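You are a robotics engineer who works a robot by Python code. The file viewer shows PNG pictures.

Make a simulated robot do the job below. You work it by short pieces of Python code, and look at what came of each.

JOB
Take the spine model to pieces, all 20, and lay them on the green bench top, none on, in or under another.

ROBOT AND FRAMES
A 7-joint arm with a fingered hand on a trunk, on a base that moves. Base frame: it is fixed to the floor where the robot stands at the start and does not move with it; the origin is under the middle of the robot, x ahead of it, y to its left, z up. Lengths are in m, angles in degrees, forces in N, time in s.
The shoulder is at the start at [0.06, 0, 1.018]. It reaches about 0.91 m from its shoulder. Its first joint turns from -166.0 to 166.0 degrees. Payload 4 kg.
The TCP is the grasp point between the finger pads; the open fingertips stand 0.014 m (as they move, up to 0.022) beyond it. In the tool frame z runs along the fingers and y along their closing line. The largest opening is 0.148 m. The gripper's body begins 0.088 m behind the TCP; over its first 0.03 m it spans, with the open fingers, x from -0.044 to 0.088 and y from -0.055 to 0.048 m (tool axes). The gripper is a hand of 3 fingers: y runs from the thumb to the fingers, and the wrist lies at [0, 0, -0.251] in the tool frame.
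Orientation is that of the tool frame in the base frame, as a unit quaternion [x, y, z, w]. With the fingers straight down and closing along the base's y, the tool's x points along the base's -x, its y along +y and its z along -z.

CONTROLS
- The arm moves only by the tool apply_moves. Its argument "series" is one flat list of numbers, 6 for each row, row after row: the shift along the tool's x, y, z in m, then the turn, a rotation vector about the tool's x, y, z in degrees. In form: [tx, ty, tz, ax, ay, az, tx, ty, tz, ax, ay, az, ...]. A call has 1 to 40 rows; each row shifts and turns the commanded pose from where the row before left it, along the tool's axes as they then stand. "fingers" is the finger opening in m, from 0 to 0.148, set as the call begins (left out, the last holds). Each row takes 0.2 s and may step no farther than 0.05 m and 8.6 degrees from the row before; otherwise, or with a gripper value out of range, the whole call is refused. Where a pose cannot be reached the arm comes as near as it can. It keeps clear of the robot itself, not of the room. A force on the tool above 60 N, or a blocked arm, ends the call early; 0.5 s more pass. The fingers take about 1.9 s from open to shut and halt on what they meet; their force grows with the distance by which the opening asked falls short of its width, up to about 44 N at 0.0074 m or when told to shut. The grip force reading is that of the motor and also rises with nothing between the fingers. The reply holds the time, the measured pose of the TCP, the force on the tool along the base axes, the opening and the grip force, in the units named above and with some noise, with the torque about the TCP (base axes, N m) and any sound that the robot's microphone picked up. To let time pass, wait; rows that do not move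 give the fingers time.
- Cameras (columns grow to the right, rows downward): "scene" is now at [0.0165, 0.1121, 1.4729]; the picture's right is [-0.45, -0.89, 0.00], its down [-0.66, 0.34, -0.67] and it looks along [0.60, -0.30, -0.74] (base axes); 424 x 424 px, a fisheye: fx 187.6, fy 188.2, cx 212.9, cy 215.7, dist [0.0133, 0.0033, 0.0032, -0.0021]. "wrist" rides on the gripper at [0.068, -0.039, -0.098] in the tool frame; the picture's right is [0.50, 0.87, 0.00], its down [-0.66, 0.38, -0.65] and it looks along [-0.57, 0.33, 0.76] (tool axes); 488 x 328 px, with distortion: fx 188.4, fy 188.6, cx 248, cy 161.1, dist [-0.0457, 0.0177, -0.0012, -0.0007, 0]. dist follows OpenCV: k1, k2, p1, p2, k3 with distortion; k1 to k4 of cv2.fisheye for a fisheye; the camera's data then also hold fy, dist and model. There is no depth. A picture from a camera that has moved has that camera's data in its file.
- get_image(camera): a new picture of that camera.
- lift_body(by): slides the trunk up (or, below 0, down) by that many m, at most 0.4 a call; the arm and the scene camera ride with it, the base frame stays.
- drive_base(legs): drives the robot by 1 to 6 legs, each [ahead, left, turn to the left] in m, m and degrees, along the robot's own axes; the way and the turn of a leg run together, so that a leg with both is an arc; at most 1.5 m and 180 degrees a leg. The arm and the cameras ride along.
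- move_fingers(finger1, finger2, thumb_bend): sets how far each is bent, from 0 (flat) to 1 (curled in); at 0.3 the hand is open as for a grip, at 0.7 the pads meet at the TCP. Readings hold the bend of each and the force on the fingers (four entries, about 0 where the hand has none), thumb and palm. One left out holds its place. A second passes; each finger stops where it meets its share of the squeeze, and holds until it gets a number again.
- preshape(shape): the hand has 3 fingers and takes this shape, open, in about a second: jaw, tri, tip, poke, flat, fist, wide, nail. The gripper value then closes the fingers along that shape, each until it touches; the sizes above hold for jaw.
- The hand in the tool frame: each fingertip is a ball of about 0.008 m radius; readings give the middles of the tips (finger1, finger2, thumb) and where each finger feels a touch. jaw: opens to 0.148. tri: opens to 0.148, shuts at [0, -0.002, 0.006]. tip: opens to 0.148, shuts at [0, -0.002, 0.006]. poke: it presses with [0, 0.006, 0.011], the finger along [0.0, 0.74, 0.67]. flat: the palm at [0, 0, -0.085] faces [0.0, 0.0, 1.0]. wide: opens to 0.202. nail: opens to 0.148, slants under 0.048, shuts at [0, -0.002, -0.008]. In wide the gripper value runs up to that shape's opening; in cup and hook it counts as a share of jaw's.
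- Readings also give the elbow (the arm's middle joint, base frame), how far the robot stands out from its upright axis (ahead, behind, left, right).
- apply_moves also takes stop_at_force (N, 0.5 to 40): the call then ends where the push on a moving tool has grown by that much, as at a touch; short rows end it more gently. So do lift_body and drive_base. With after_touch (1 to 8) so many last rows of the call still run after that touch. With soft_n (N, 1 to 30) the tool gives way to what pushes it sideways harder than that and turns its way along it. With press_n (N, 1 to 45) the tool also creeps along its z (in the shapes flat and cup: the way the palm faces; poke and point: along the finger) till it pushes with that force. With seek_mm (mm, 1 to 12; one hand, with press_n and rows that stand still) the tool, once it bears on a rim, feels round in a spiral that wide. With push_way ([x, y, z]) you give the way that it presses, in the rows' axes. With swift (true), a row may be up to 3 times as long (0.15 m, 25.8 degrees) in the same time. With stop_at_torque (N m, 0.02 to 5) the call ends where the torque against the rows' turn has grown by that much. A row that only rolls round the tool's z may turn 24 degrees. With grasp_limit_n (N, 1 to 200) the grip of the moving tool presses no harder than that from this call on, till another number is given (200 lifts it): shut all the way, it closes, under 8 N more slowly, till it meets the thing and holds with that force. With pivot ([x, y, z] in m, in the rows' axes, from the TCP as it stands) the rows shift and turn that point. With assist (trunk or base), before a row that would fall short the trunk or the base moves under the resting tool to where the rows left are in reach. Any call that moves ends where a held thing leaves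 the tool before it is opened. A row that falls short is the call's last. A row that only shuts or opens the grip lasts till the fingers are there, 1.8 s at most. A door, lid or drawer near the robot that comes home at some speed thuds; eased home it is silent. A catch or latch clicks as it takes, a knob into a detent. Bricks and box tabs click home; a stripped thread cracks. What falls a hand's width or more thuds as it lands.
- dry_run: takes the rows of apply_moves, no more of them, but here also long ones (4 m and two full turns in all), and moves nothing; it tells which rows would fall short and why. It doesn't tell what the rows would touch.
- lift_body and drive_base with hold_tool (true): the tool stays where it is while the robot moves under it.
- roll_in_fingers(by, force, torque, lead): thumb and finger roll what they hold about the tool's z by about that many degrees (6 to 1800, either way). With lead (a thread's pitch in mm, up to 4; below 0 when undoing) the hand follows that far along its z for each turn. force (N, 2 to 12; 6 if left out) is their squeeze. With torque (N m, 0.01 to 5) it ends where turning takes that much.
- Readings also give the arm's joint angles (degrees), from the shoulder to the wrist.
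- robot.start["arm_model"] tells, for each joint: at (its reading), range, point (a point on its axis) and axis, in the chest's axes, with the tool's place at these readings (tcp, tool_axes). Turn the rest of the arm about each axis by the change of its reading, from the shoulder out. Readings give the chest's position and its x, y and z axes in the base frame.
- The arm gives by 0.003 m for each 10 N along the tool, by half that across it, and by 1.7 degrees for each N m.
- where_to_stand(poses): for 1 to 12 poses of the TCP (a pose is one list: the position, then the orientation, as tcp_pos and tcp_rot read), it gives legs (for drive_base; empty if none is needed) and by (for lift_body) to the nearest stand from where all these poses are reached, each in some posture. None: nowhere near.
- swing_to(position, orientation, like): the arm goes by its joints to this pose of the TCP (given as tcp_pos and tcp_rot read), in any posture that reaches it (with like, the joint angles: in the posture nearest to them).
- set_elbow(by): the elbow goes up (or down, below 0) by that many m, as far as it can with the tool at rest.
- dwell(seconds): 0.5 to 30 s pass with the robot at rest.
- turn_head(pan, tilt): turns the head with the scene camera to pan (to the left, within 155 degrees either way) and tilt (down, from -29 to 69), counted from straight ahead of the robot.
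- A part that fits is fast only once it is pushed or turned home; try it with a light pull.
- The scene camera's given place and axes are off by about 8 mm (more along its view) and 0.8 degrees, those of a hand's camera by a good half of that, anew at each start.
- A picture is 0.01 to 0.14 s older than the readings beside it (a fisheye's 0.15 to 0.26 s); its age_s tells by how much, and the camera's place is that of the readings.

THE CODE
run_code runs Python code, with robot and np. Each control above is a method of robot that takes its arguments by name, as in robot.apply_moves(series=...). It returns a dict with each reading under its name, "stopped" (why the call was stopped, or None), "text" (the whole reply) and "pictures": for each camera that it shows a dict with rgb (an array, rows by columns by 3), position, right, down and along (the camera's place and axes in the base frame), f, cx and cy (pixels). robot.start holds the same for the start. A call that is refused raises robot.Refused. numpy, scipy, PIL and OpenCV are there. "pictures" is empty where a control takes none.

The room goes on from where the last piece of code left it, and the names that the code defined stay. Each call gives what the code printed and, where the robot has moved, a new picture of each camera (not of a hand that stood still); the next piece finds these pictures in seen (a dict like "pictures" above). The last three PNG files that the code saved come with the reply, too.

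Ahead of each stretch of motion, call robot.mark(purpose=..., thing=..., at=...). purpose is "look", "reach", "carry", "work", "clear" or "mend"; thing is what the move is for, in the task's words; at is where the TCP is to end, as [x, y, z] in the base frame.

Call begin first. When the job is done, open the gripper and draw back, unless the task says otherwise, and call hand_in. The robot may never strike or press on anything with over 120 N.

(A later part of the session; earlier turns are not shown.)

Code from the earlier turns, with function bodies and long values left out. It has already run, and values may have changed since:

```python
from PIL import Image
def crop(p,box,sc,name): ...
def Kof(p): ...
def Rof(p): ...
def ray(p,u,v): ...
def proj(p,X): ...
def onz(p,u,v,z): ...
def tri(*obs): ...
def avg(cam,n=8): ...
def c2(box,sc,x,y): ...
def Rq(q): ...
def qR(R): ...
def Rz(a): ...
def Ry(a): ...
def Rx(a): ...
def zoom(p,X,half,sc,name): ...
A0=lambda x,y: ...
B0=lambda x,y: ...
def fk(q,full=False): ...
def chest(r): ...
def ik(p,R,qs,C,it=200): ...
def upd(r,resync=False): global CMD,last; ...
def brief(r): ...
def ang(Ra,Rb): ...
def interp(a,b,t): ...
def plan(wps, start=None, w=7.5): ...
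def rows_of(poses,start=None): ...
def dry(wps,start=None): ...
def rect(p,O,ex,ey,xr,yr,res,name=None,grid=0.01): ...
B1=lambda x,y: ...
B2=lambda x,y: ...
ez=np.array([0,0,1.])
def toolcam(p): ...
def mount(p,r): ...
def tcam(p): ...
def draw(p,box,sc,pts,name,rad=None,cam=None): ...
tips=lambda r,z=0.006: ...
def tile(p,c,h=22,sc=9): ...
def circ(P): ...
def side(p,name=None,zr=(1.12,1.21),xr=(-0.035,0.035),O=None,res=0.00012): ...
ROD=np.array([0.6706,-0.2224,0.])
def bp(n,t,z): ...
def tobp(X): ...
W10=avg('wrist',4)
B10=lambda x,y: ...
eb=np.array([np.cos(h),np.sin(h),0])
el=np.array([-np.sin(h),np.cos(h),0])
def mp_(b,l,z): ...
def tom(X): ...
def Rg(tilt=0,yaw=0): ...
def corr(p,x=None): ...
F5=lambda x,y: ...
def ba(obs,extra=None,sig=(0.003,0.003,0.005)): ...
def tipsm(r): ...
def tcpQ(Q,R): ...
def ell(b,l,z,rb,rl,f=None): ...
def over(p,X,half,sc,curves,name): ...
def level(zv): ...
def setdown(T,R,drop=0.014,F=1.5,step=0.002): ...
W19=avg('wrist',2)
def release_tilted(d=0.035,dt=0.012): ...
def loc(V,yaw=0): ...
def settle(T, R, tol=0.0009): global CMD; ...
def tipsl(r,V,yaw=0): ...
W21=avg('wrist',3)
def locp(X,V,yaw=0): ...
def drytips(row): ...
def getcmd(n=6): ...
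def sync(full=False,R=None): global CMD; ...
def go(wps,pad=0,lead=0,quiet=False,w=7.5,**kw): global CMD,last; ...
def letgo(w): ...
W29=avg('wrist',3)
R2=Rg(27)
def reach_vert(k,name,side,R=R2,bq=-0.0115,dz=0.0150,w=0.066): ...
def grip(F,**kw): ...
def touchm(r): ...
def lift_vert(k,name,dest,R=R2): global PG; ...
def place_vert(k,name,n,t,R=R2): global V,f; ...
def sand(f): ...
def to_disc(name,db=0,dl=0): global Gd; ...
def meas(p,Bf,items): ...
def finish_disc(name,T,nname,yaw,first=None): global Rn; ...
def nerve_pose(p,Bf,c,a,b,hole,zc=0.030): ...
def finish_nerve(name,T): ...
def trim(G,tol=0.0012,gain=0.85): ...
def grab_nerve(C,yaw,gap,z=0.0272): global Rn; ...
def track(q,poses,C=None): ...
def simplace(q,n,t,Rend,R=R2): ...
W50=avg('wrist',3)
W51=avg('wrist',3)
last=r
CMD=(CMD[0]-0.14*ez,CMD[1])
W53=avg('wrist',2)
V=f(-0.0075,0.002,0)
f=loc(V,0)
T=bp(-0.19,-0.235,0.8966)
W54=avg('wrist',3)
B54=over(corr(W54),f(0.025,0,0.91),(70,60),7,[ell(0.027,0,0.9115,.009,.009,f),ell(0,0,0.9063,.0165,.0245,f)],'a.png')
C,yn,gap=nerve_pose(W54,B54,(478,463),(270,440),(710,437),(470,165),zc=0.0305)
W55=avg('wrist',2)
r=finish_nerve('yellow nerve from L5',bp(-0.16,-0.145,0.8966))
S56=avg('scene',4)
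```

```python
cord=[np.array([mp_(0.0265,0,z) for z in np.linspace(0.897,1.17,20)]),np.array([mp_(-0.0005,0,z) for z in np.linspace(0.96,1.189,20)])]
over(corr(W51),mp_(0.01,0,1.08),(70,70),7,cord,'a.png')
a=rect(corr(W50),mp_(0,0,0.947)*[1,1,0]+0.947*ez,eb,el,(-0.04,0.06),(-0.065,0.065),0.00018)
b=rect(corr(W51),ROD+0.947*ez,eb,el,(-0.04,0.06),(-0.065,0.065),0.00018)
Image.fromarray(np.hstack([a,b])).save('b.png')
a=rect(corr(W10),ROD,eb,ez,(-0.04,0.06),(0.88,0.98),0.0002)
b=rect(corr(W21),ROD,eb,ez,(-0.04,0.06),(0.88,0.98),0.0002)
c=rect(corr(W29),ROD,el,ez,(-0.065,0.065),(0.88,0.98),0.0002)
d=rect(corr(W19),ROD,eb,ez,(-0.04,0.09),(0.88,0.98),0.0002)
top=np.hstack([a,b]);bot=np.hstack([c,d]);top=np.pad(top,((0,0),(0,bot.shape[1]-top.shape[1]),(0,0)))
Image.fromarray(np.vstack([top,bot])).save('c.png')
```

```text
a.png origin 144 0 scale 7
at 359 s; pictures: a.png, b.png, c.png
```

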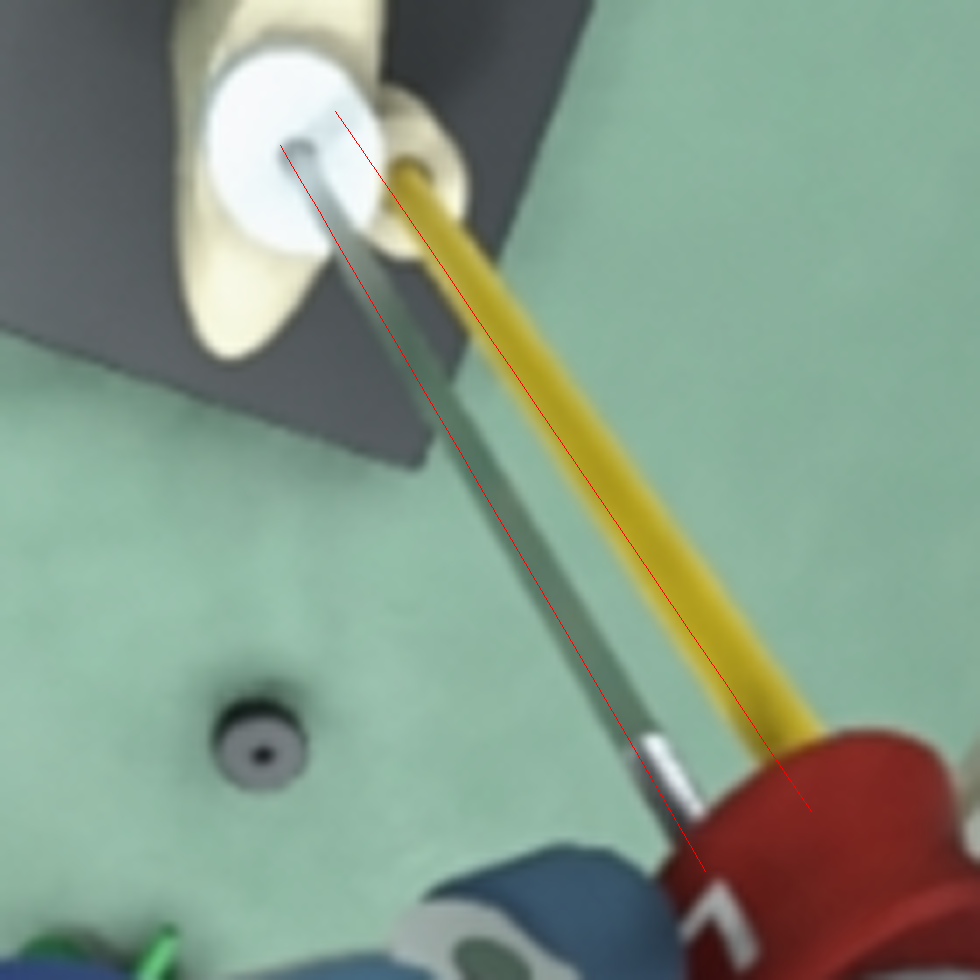

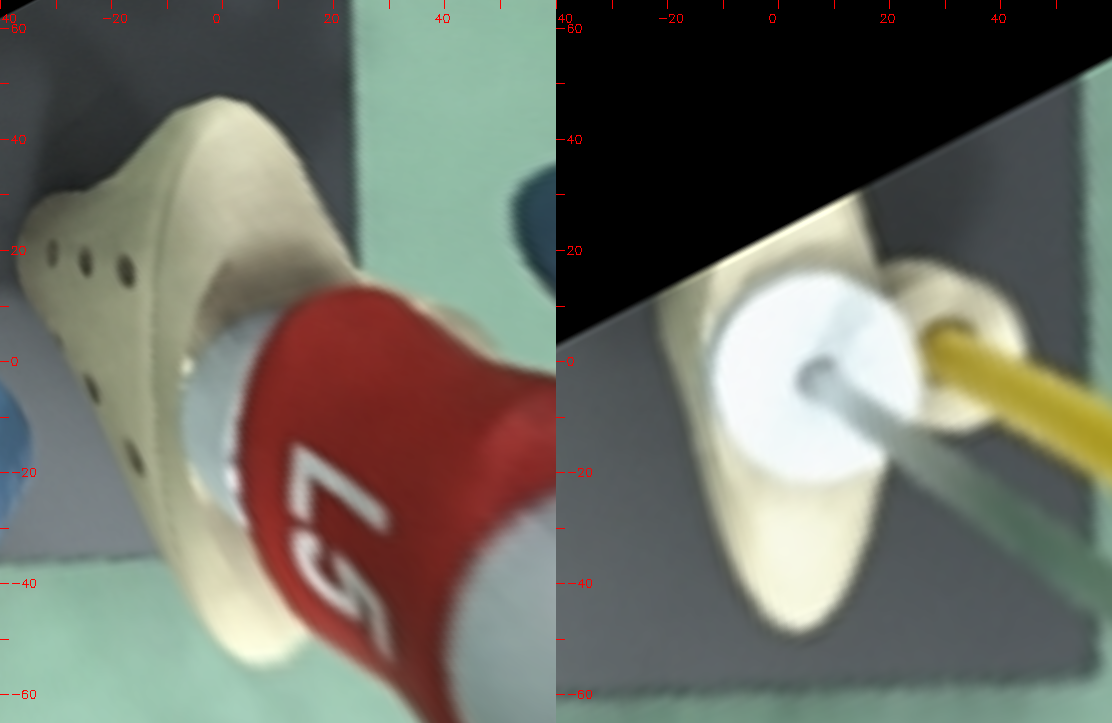

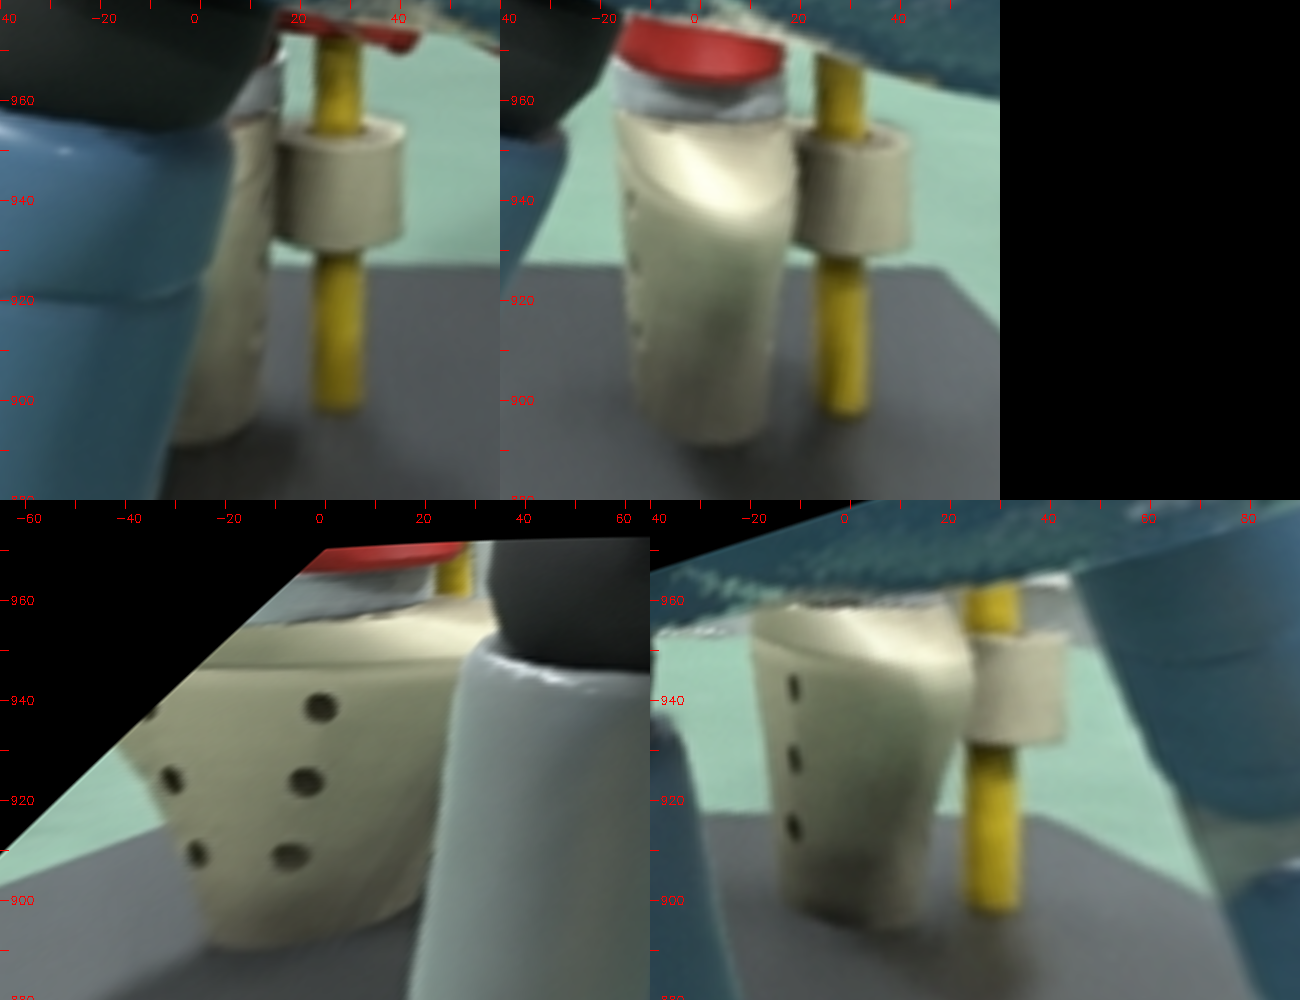

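```python
G=tcpQ(mp_(-0.0122,-0.0005,0.9602),R2)
robot.mark(purpose="reach",thing="white disc on the sacrum",at=list(G))
p0=CMD[0].copy()
wp=[(p0+[0,0,0.045],CMD[1],0.03,0.02),(G-0.08*eb-0.04*el+0.04*ez,Rg(22),0.045,0.04),(G-0.04*eb+0.022*ez,R2,0.03,0.02),(G,R2,0.013)]
dry(wp)
r=go(wp,fingers=0.058,pad=1,w=8.2,grasp_limit_n=5);tipsm(r)
W57=avg('wrist',4)
B57=over(corr(W57),mp_(0.005,0,0.955),(85,85),6,[ell(0,0,0.968,.0175,.0175),ell(0,0,0.959,.0175,.0175),ell(0,0,0.952,.0165,.048),ell(0.0265,0,0.954,.0135,.0135),ell(0,0,0.898,.013,.016)]+cord,'a.png')
```

```text
16 every row is in reach
fingertips at the last pose, as now bent (base frame): [[0.682, -0.199, 0.967], [0.66, -0.248, 0.967], [0.634, -0.206, 0.946]]
t 362.7 stop None p [0.6569, -0.2164, 0.9632] F [-0.4, 0.5, -0.1] T [0.03, -0.03, -0.01] w 0.0586 g 0.0 bend [0.54, 0.54, 0.54] ff [0.6, 0.1, 0.0, 0.1, 0.0, 0.0] q [2.4, 12.0, 6.5, 108.5, -9.1, 33.0, 14.6]
  > ['touch: [[0.0338, 0.0148, 0.0154], -, -]', "joints allow a turn about the tool's z of: [210.0, -230.0]"]
  err mm [-0.   0.  -2.3] deg 0.14 rows 16
  tips(m) [[4.4, 30.8, 966.8], [5.2, -32.8, 965.9], [-45.0, -0.6, 941.4]]
  touch(m) [[5.3, 33.3, 956.2], None, None]
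a.png origin 179 58 scale 6
at 363 s; pictures: scene, wrist, a.png
```

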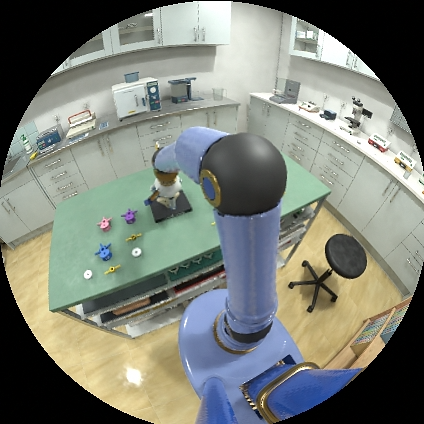

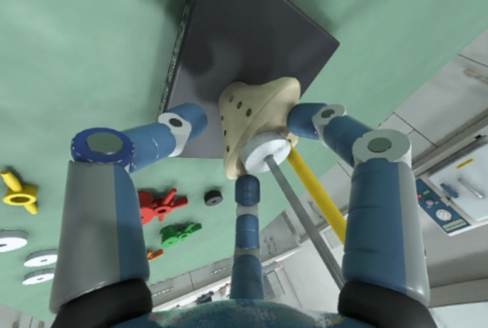

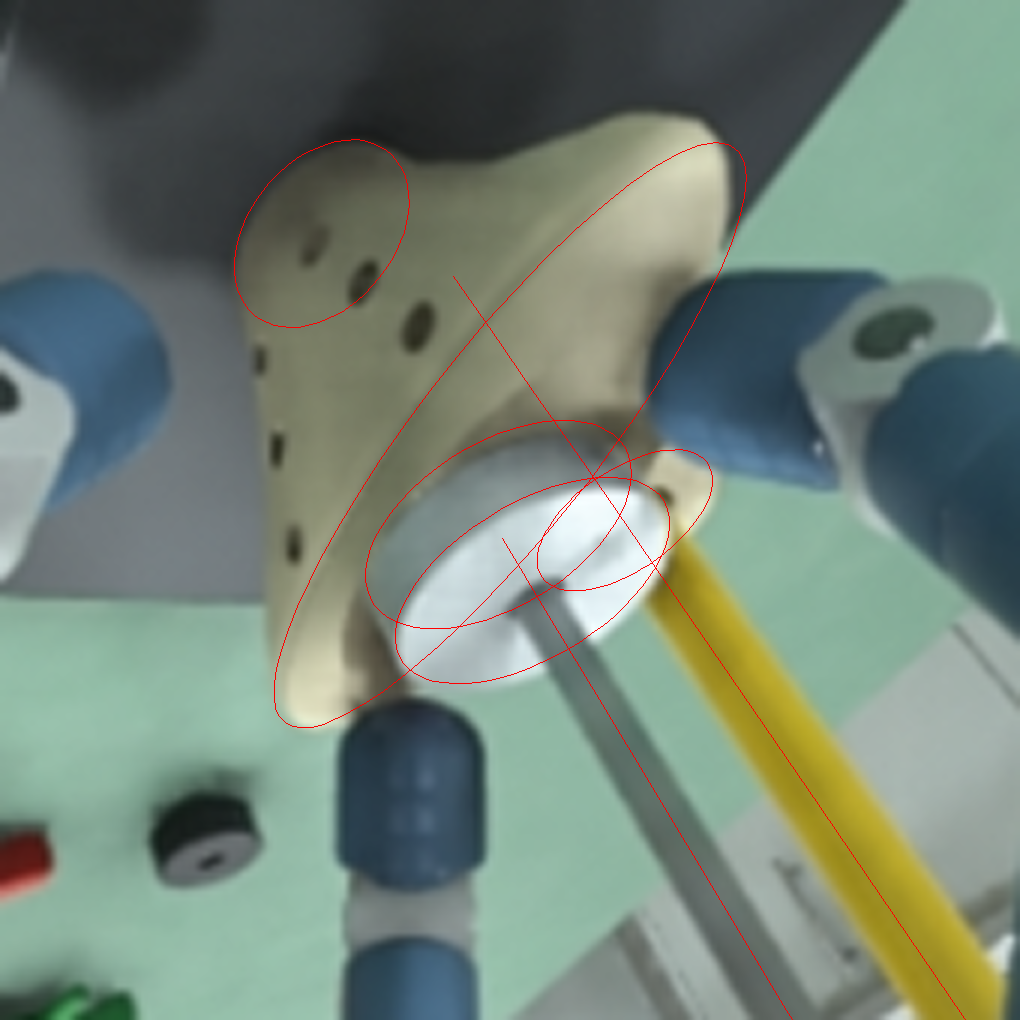

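```python
YP=50;Rp=Rg(27,YP);fp=loc(mp_(-0.0002,-0.0003,0),YP)
G=tcpQ(fp(-0.0120,0,0.9606),Rp)
robot.mark(purpose="reach",thing="white disc on the sacrum",at=list(G))
Gm=tcpQ(loc(mp_(0,0,0),15)(-0.012,0,0.967),Rg(27,15));Gm2=tcpQ(loc(mp_(0,0,0),38)(-0.012,0,0.966),Rg(27,38))
wp=[(CMD[0]+0.005*ez,R2,0.005),(Gm,Rg(27,15),0.01),(Gm2,Rg(27,38),0.01),(G,Rp,0.005)]
print(track(last['joint angles'],plan(wp),chest(last)).round(0))
r=go(wp,fingers=0.062,pad=1);tipsm(r);tipsl(r,mp_(0,0,0),YP)
W58=avg('wrist',4)
B58=over(corr(W58),mp_(0.005,0,0.955),(85,85),6,[ell(0,0,0.968,.0175,.0175),ell(0,0,0.959,.0175,.0175),ell(0,0,0.952,.0165,.048)]+cord,'a.png')
```

```text
[[  3.  12.   7. 108.  -9.  34.  14.   0.]
 [  5.  12.   8. 108.  -5.  34.   7.   0.]
 [ 10.  12.  11. 107.   1.  34.  -7.   0.]
 [ 15.  12.  14. 107.   7.  35. -20.   0.]
 [ 19.  14.  17. 105.  12.  37. -32.   0.]
 [ 22.  15.  19. 104.  15.  40. -43.   0.]
 [ 25.  17.  21. 102.  17.  43. -52.   0.]
 [ 28.  19.  22.  99.  18.  46. -60.   0.]
 [ 29.  20.  23.  98.  18.  48. -64.   0.]]
t 364.9 stop None p [0.6549, -0.2272, 0.966] F [-0.7, -0.3, -0.4] T [-0.01, -0.03, -0.01] w 0.0631 g 0.1 bend [0.53, 0.53, 0.53] ff [0.1, 0.1, 0.0, 0.0, 0.1, 0.1] q [28.3, 20.0, 22.8, 98.5, 18.8, 48.0, -64.6]
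  > ["joints allow a turn about the tool's z of: [250.0, -170.0]"]
  err mm [-2.   1.5  0.1] deg 0.34 rows 10
  tips(m) [[-25.2, 26.5, 970.1], [27.1, -16.3, 969.4], [-32.7, -35.0, 942.6]]
  tips(loc) [[4.1, 36.4, 89.1], [5.0, -31.2, 88.4], [-47.8, 2.5, 61.6]]
a.png origin 172 62 scale 6
at 365 s; pictures: scene, wrist, a.png
```

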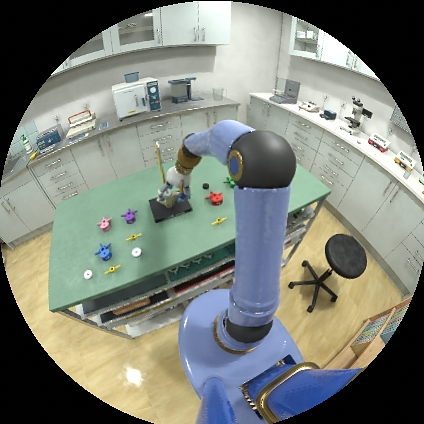

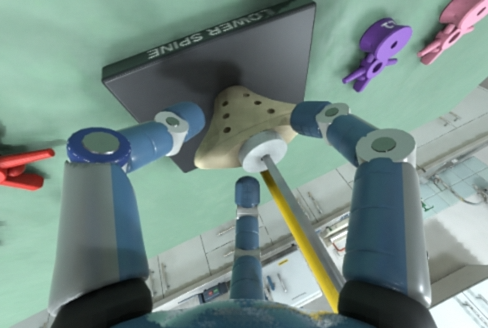

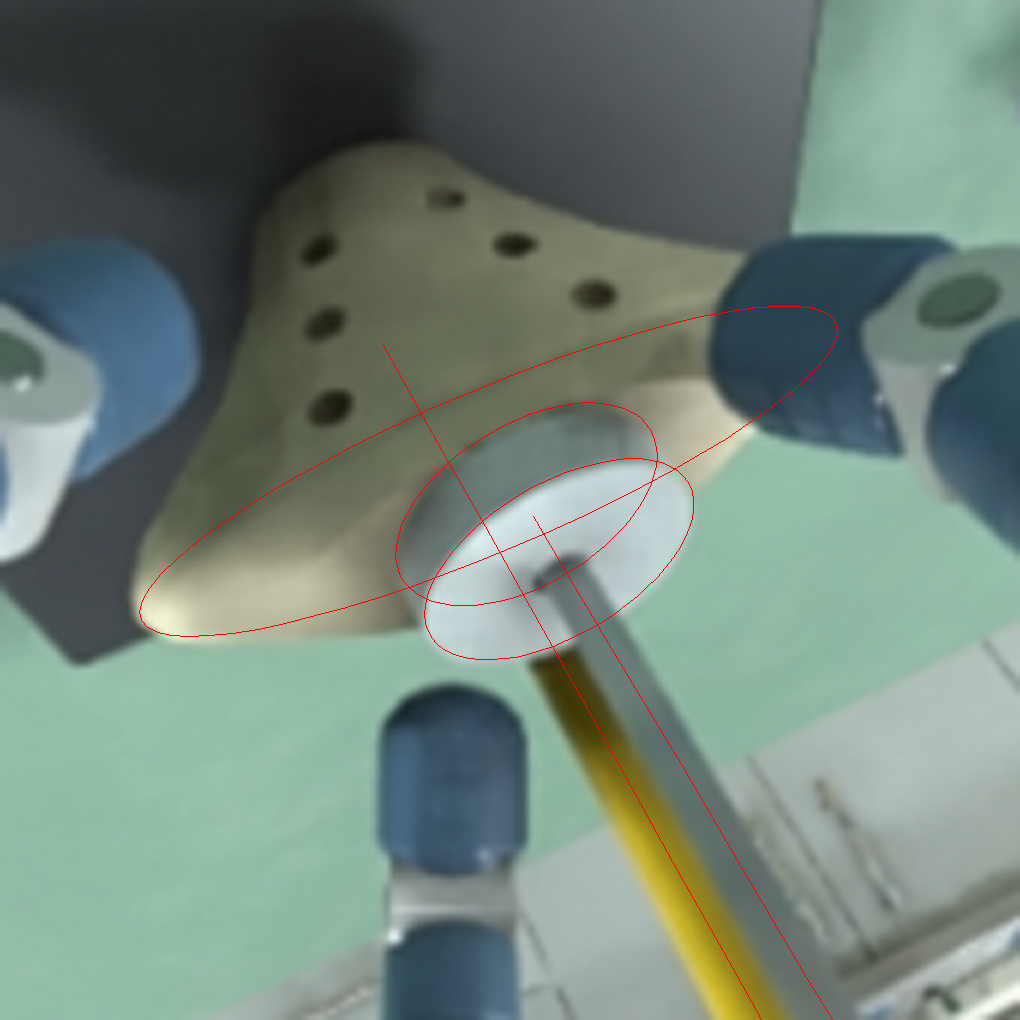

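```python
a_=Rz(YP)@eb;l_=Rz(YP)@el
r=go([(CMD[0]+0.0008*a_-0.0024*l_-0.0013*ez,Rp,0.005)]);tipsl(r,mp_(0,0,0),YP)
ft=np.array(r['fingertips']);Pw=np.array(r['tcp_pos'])+ft@Rq(r['tcp_rot']).T
mid=Pw[:2].mean(0)-mp_(0,0,0);print(mid@a_,mid@l_,mid[2])
assert abs(mid@l_)<0.002 and 0.9665<mid[2]<0.9694
r=upd(robot.move_fingers(finger1=0.66,finger2=0.66));brief(r);tipsl(r,mp_(0,0,0),YP)
W59=avg('wrist',3)
B59=over(corr(W59),mp_(0.005,0,0.96),(70,70),6,[ell(0,0,0.968,.0175,.0175)],'a.png')
```

```text
t 365.4 stop None p [0.6579, -0.2304, 0.9635] F [0.7, -0.5, 0.7] T [-0.02, 0.01, 0.0] w 0.0631 g 0.1 bend [0.53, 0.53, 0.53] ff [0.0, 0.0, 0.0, 0.0, 0.0, 0.0] q [28.2, 20.6, 22.7, 98.0, 18.6, 47.9, -64.5]
  > ["joints allow a turn about the tool's z of: [250.0, -170.0]"]
  err mm [-0.7  0.1 -1.1] deg 0.27 rows 1
  tips(loc) [[5.5, 32.2, 86.6], [6.3, -35.4, 85.9], [-46.4, -1.6, 59.1]]
0.00591694235055854 -0.0016135961181177837 0.9672854821638828
t 366.7 stop None p [0.6577, -0.2301, 0.9636] F [0.0, 0.1, -0.6] T [0.0, 0.03, 0.02] w 0.0488 g 0.2 bend [0.55, 0.55, 0.53] ff [0.4, 0.1, 0.1, 0.0, 0.1, 0.0] q [28.2, 20.6, 22.7, 98.0, 18.6, 47.9, -64.5]
  > ['mean force: [-0.09, 0.31, 0.1]', 'touch: [[0.0235, 0.0173, 0.0146], -, -]']
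  tips(loc) [[3.8, 28.7, 83.4], [4.3, -30.5, 82.6], [-46.4, -1.1, 59.2]]
  touch(loc) [[7.1, 21.8, 77.4], None, None]
a.png origin 192 80 scale 6
at 367 s; pictures: scene, wrist, a.png
```

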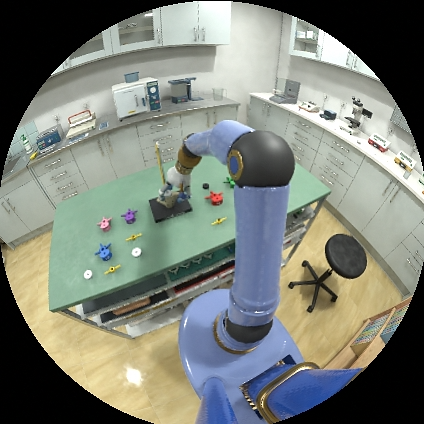

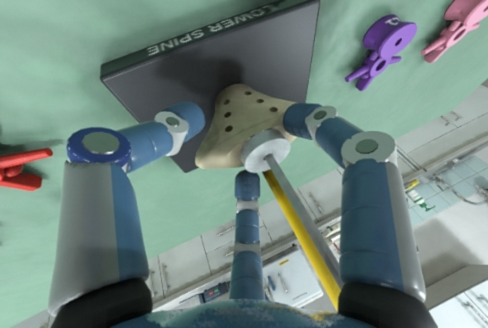

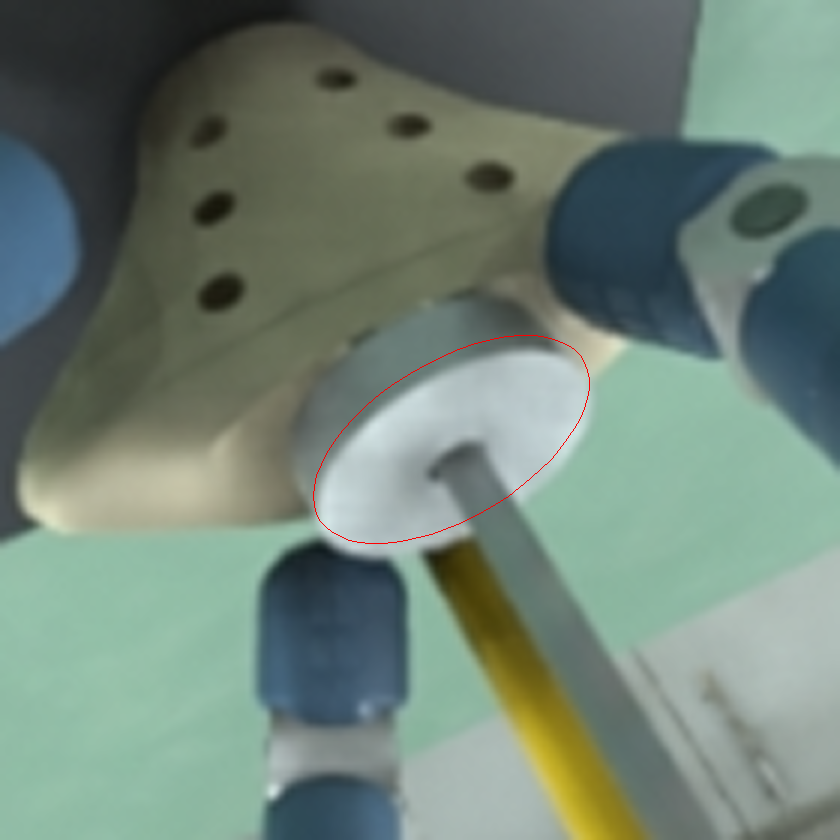

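```python
r=go([(CMD[0]+0.0016*ez+0.0006*l_,Rp,0.005)],pad=3);tipsl(r,mp_(0,0,0),YP);print(r['fingertips'])
W60=avg('wrist',3)
B60=over(corr(W60),mp_(0.005,0,0.96),(70,70),6,[ell(0,0,0.968,.0175,.0175)],'a.png')
```

```text
t 367.6 stop None p [0.6568, -0.2291, 0.965] F [-0.1, -0.7, 1.1] T [-0.01, 0.01, -0.01] w 0.0466 g 1.2 bend [0.56, 0.59, 0.53] ff [1.1, 1.3, 0.1, 0.1, 0.0, 0.0] q [28.2, 20.5, 22.7, 97.9, 18.6, 48.0, -64.5]
  > ['mean force: [0.13, 0.52, 0.64]', 'touch: [[0.0259, 0.0174, 0.0155], [-0.02, 0.0098, 0.0113], -]', "joints allow a turn about the tool's z of: [250.0, -170.0]"]
  err mm [-1.6  0.9 -1.2] deg 0.24 rows 4
  tips(loc) [[2.4, 28.8, 82.7], [-0.5, -23.4, 83.0], [-46.8, 0.1, 60.5]]
  touch(loc) [[7.2, 25.5, 78.1], [-1.4, -20.4, 78.5], None]
[[0.0292, 0.0153, 0.0092], [-0.023, 0.0127, 0.0077], [0.0006, -0.0387, 0.0066]]
a.png origin 192 79 scale 6
at 368 s; pictures: scene, wrist, a.png
```

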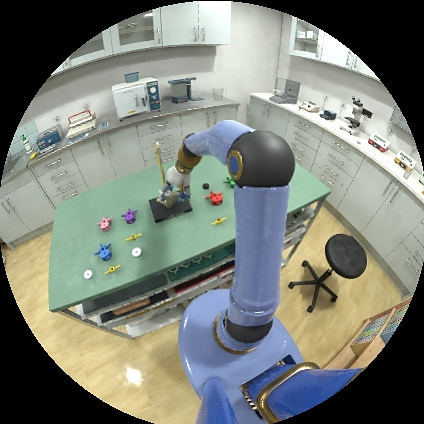

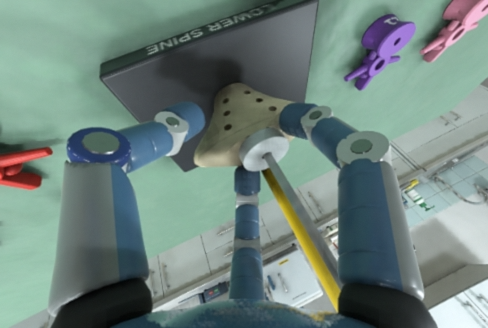

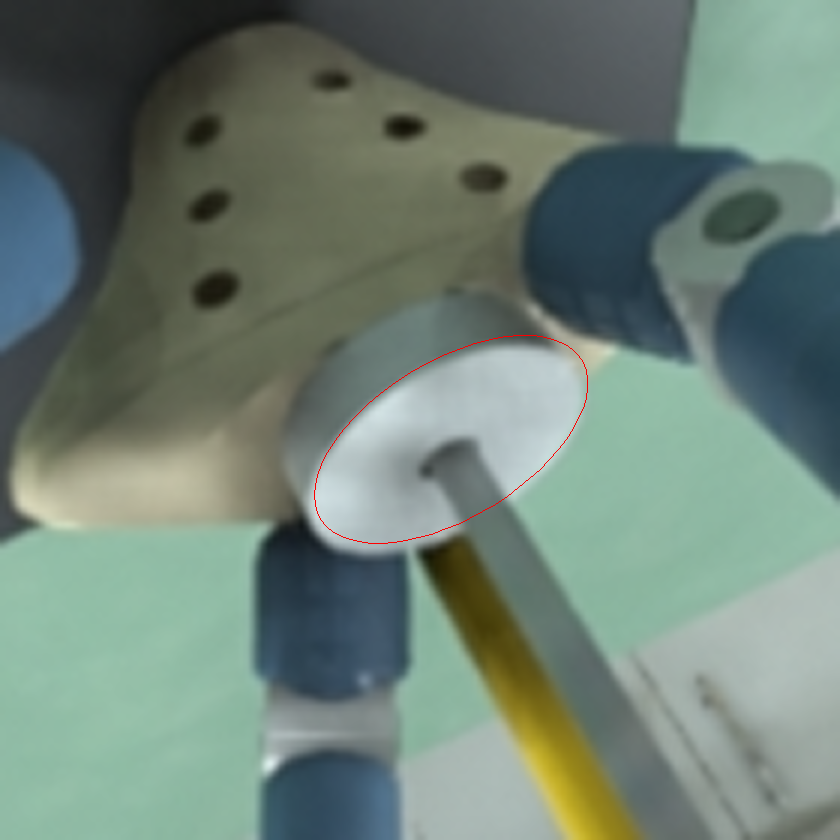

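```python
r=go([(CMD[0]+0.0030*ez,Rp,0.005)],pad=2);tipsl(r,mp_(0,0,0),YP);print(r['fingertips'])
ff=r['finger forces']
if min(ff[0],ff[1])<2.0:
    r=upd(robot.move_fingers(finger1=0.68,finger2=0.68));brief(r);tipsl(r,mp_(0,0,0),YP);print(r['fingertips'])
W61=avg('wrist',3)
B61=over(corr(W61),mp_(0.005,0,0.96),(70,70),6,[ell(0,0,0.968,.0175,.0175)],'a.png')
```

```text
t 368.6 stop stopped in row 3: the held thing left the tool; the commanded pose is now the measured one p [0.6564, -0.2304, 0.9681] F [0.2, -1.4, -0.4] T [0.0, 0.01, 0.02] w 0.0455 g 1.3 bend [0.57, 0.61, 0.53] ff [0.8, 1.1, 0.0, 0.1, 0.0, 0.1] q [28.3, 20.3, 22.7, 97.7, 18.6, 48.5, -64.4]
  > ['mean force: [-0.29, -0.42, 0.15]', 'touch: [[0.0202, 0.0142, 0.0085], [-0.0149, 0.0125, 0.0077], -]', "joints allow a turn about the tool's z of: [250.0, -170.0]", 'stopped in row 3: the held thing left the tool; the commanded pose is now the measured one']
  err mm [-1.   0.3 -0.6] deg 0.2 rows 3
  tips(loc) [[0.2, 25.1, 85.3], [-2.4, -22.6, 85.6], [-47.8, -0.9, 63.7]]
  touch(loc) [[0.2, 18.8, 85.9], [-1.6, -16.3, 85.9], None]
[[0.0265, 0.0139, 0.009], [-0.0212, 0.0116, 0.0076], [0.0006, -0.0387, 0.0066]]
t 369.5 stop None p [0.656, -0.2302, 0.9685] F [-0.4, -0.2, 0.6] T [0.02, -0.01, 0.0] w 0.0448 g 1.8 bend [0.57, 0.6, 0.53] ff [1.8, 1.6, 0.1, 0.0, 0.0, 0.0] q [28.4, 20.3, 22.7, 97.7, 18.6, 48.5, -64.4]
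  > ['mean force: [0.53, -0.19, 0.68]', 'touch: [[0.0208, 0.0157, 0.0116], [-0.0157, 0.0106, 0.0101], -]']
  tips(loc) [[1.2, 25.2, 85.5], [-2.7, -22.2, 86.0], [-48.0, -0.6, 64.0]]
  touch(loc) [[2.7, 19.8, 84.2], [-2.4, -16.7, 83.3], None]
[[0.0262, 0.015, 0.0098], [-0.0212, 0.0116, 0.0076], [0.0006, -0.0387, 0.0066]]
a.png origin 191 76 scale 6
at 370 s; pictures: scene, wrist, a.png
```

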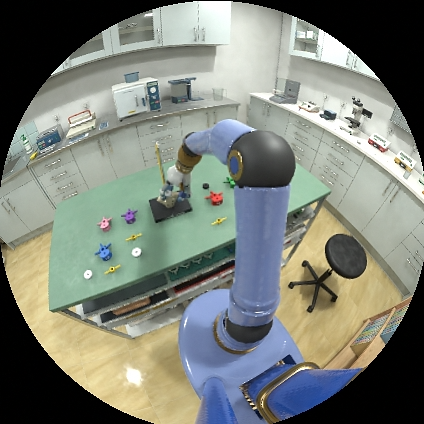

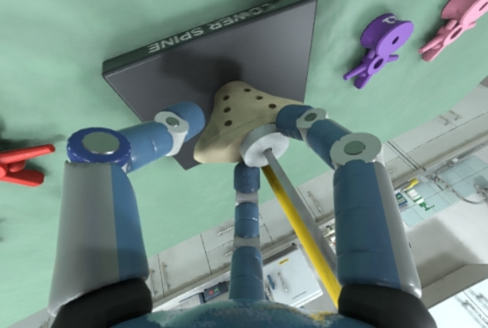

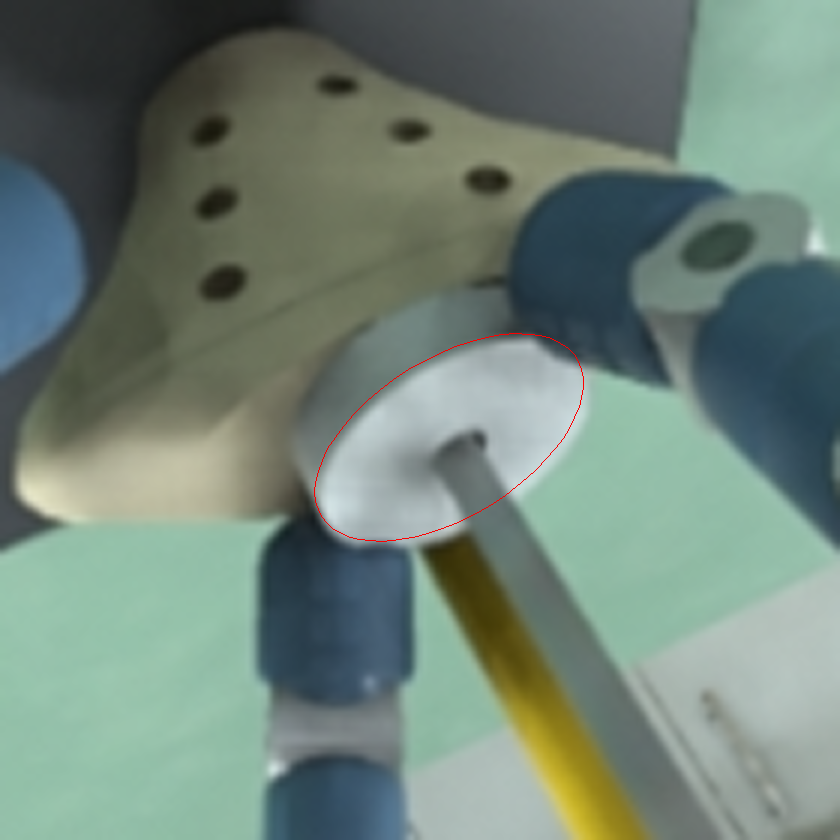

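```python
T=bp(-0.19,0.085,0.8968)
robot.mark(purpose="carry",thing="white disc from the sacrum",at=list(T))
r=go([(CMD[0]+0.003*ez,Rp,0.003)],grasp_limit_n=10,pad=1);tipsl(r,mp_(0,0,0),YP)
ff=r['finger forces']
if min(ff[0],ff[1])<2.6:
    r=upd(robot.move_fingers(finger1=0.68,finger2=0.68));brief(r);tipsl(r,mp_(0,0,0),YP)
r=go([(CMD[0]+0.012*ez,Rp,0.005)],stop_at_force=3);tipsl(r,mp_(0,0,0),YP)
W62=avg('wrist',3)
B62=over(corr(W62),mp_(0.005,0,0.975),(70,70),6,[ell(0,0,0.968+r['tcp_pos'][2]-0.9685,.0175,.0175)],'a.png')
```

```text
t 370.1 stop None p [0.6577, -0.2314, 0.9712] F [0.0, -0.6, -0.2] T [-0.02, -0.02, -0.05] w 0.0447 g 1.4 bend [0.57, 0.6, 0.53] ff [1.3, 1.3, 0.1, 0.0, 0.1, 0.0] q [28.3, 20.3, 22.6, 97.2, 18.5, 49.0, -64.2]
  > ['touch: [[0.0192, 0.0142, 0.0102], [-0.0151, 0.0121, 0.0089], -]', "joints allow a turn about the tool's z of: [250.0, -170.0]"]
  err mm [ 0.3 -0.7 -0.5] deg 0.16 rows 2
  tips(loc) [[1.7, 23.5, 87.7], [-0.4, -24.3, 88.4], [-46.9, -2.3, 66.7]]
  touch(loc) [[1.8, 16.4, 87.6], [-0.6, -17.9, 87.8], None]
t 371.0 stop None p [0.6579, -0.2313, 0.9713] F [0.8, 0.1, -0.1] T [0.01, 0.0, 0.01] w 0.0433 g 2.4 bend [0.58, 0.6, 0.53] ff [2.9, 2.7, 0.0, 0.0, 0.1, 0.0] q [28.3, 20.3, 22.6, 97.2, 18.5, 49.0, -64.2]
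  > ['mean force: [0.02, 0.01, -0.24]', 'touch: [[0.0194, 0.0128, 0.0092], [-0.0148, 0.0115, 0.0089], -]']
  tips(loc) [[1.3, 21.9, 88.0], [-1.4, -23.9, 88.1], [-46.7, -2.3, 66.8]]
  touch(loc) [[0.3, 16.6, 87.9], [-0.9, -17.6, 87.7], None]
t 372.3 stop None p [0.6578, -0.2309, 0.9825] F [1.0, 1.0, 0.1] T [-0.02, 0.04, 0.01] w 0.043 g 2.7 bend [0.58, 0.6, 0.53] ff [2.9, 2.8, 0.0, 0.0, 0.1, 0.0] q [28.2, 19.5, 22.6, 96.1, 18.3, 50.8, -63.5]
  > ['touch: [[0.0183, 0.0127, 0.009], [-0.0152, 0.0102, 0.0086], -]', "joints allow a turn about the tool's z of: [250.0, -170.0]"]
  err mm [ 0.4 -0.2 -1.2] deg 0.24 rows 4
  tips(loc) [[1.3, 22.9, 98.3], [-1.4, -24.0, 99.1], [-46.6, -1.9, 78.0]]
  touch(loc) [[0.2, 15.9, 99.2], [-2.1, -17.6, 98.5], None]
a.png origin 193 77 scale 6
at 372 s; pictures: scene, wrist, a.png
```

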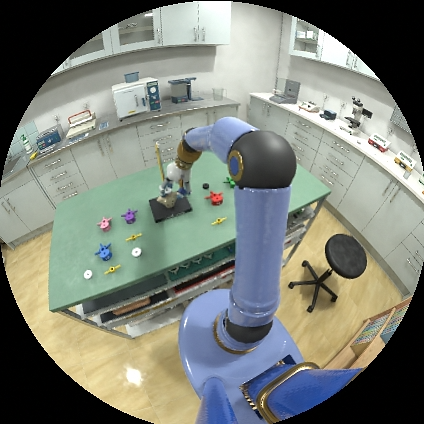

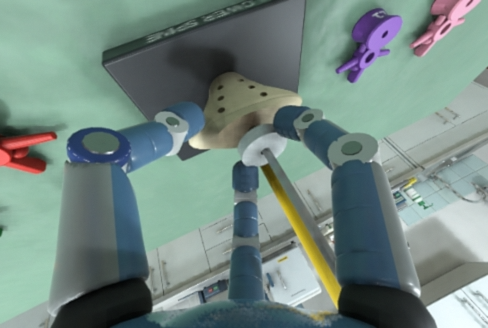

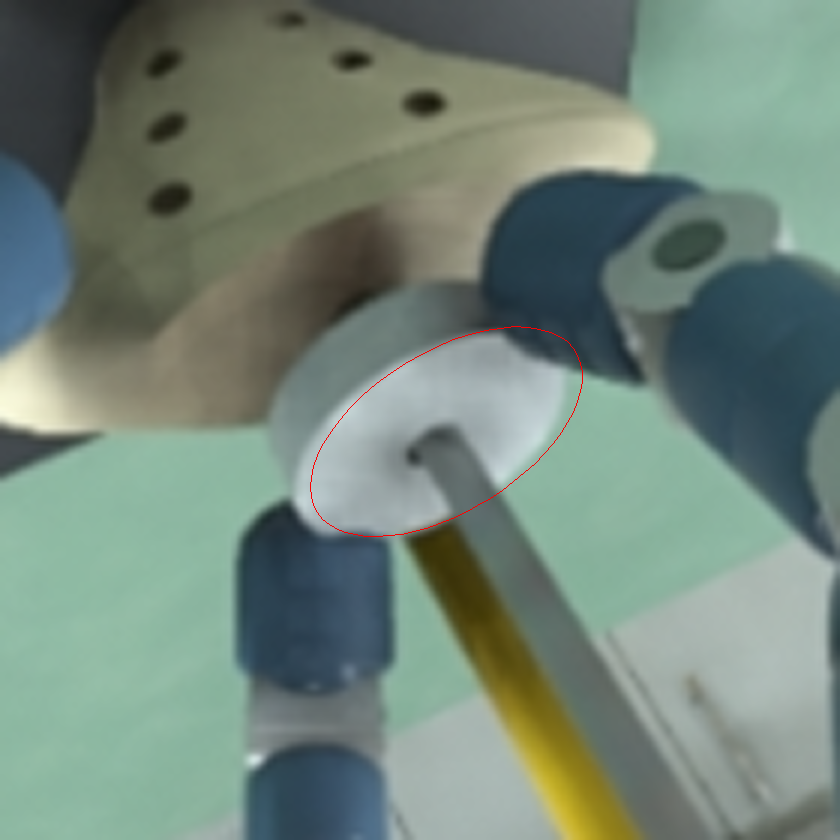

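```python
print(track(last['joint angles'],plan([(CMD[0]+0.23*ez,Rp,0.05)]),chest(last)).round(0))
r=go([(CMD[0]+0.195*ez,Rp,0.009)]);tipsl(r,mp_(0,0,0),YP)
W63=avg('wrist',3)
B63=over(corr(W63),CMD[0]+0.012*a_,(70,70),6,[ell(0,0,0.968+r['tcp_pos'][2]-0.9685,.0175,.0175)],'a.png')
```

```text
[[ 28.  18.  22.  93.  18.  55. -62.   0.]
 [ 28.  17.  22.  86.  17.  62. -59.   0.]
 [ 27.  16.  22.  79.  16.  70. -56.   0.]
 [ 26.  17.  22.  70.  15.  77. -53.   0.]
 [ 24.  20.  22.  58.  13.  86. -49.   0.]
 [ 23.  22.  22.  50.  12.  91. -47.   0.]]
t 377.2 stop None p [0.6574, -0.2318, 1.1796] F [-0.1, 0.7, -0.3] T [0.01, -0.02, 0.02] w 0.0438 g 2.9 bend [0.58, 0.6, 0.53] ff [2.7, 2.8, 0.0, 0.0, 0.0, 0.0] q [24.5, 18.9, 21.5, 61.3, 13.9, 83.6, -50.4]
  > ['touch: [[0.0188, 0.0134, 0.0098], [-0.0152, 0.0103, 0.0081], -]', "joints allow a turn about the tool's z of: [230.0, -130.0]"]
  err mm [ 0.  -1.1  0.9] deg 0.24 rows 23
  tips(loc) [[1.0, 21.6, 295.4], [-2.1, -24.7, 296.2], [-47.3, -2.6, 275.1]]
  touch(loc) [[0.5, 15.7, 296.0], [-3.0, -18.3, 296.1], None]
a.png origin 190 82 scale 6
at 377 s; pictures: scene, wrist, a.png
```

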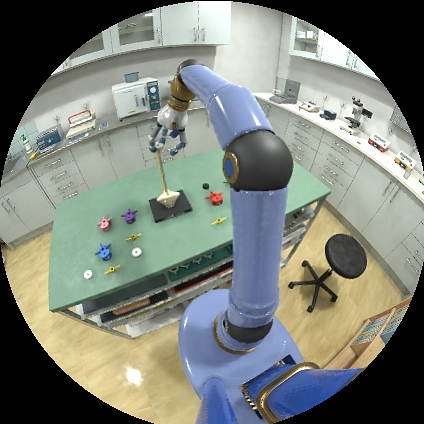

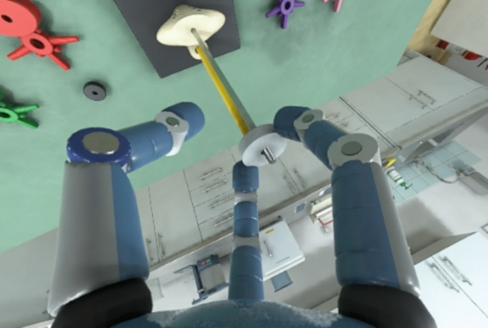

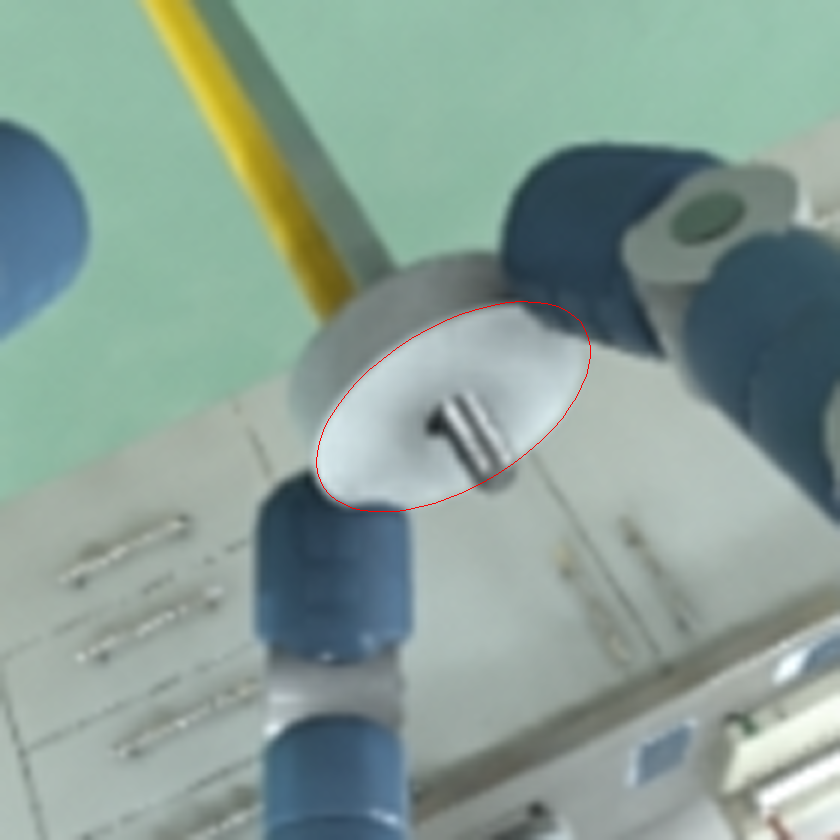

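```python
T=bp(-0.195,0.085,0.909);Re=Rg(0,15);p0=CMD[0].copy()
wp=[(p0+0.036*ez,Rp,0.012,0.008),(bp(-0.16,0.06,1.17),Rg(20,40),0.035,0.07),(T+0.05*ez,Rg(3,17),0.042,0.02),(T,Re,0.02)]
print(track(last['joint angles'],plan(wp),chest(last))[::3].round(0))
r=go(wp);assert not r['stopped']
r=go([(T-0.0095*ez,Re,0.002)],stop_at_force=1.5);tipsl(r,T*[1,1,0],15)
W64=avg('wrist',3);zoom(corr(W64),CMD[0],(80,70),6,'a.png');
```

```text
[[ 24.  19.  21.  59.  14.  85. -50.   0.]
 [ 24.  15.  21.  61.  13.  87. -46.   0.]
 [ 24.  -3.  22.  86.  15.  80. -39.   0.]
 [ 22.  -9.  28. 107.  10.  70. -22.   0.]
 [ 21.  -0.  37. 119.   0.  58.   3.   0.]
 [ 19.   8.  37. 122.  -6.  53.  11.   0.]]
t 380.9 stop None p [0.5193, -0.074, 0.9104] F [-0.1, -0.2, 0.0] T [0.02, 0.02, -0.02] w 0.0438 g 2.9 bend [0.58, 0.6, 0.53] ff [2.7, 2.7, 0.0, 0.0, 0.1, 0.0] q [15.9, 7.4, 34.2, 121.4, -5.4, 52.8, 10.6]
  > ['touch: [[0.0191, 0.013, 0.01], [-0.0158, 0.0118, 0.0088], -]', "joints allow a turn about the tool's z of: [160.0, -240.0]"]
  err mm [ 0.3 -0.8  1.4] deg 0.25 rows 16
t 382.4 stop None p [0.5174, -0.073, 0.8991] F [0.0, -1.0, 0.2] T [-0.01, -0.03, -0.03] w 0.0435 g 2.9 bend [0.58, 0.6, 0.53] ff [2.9, 2.7, 0.0, 0.1, 0.1, 0.0] q [15.4, 8.3, 34.0, 122.6, -6.2, 50.7, 11.5]
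  > ['touch: [[0.0201, 0.0125, 0.0101], [-0.016, 0.0106, 0.0089], -]', "joints allow a turn about the tool's z of: [160.0, -240.0]"]
  err mm [-1.6  0.2 -0.4] deg 0.11 rows 6
  tips(loc) [[11.9, 24.6, 7.6], [9.5, -21.7, 9.6], [-40.3, 0.4, 11.5]]
  touch(loc) [[10.8, 20.0, 8.0], [9.0, -16.1, 9.2], None]
a.png origin 172 81 scale 6
at 382 s; pictures: scene, wrist, a.png
```

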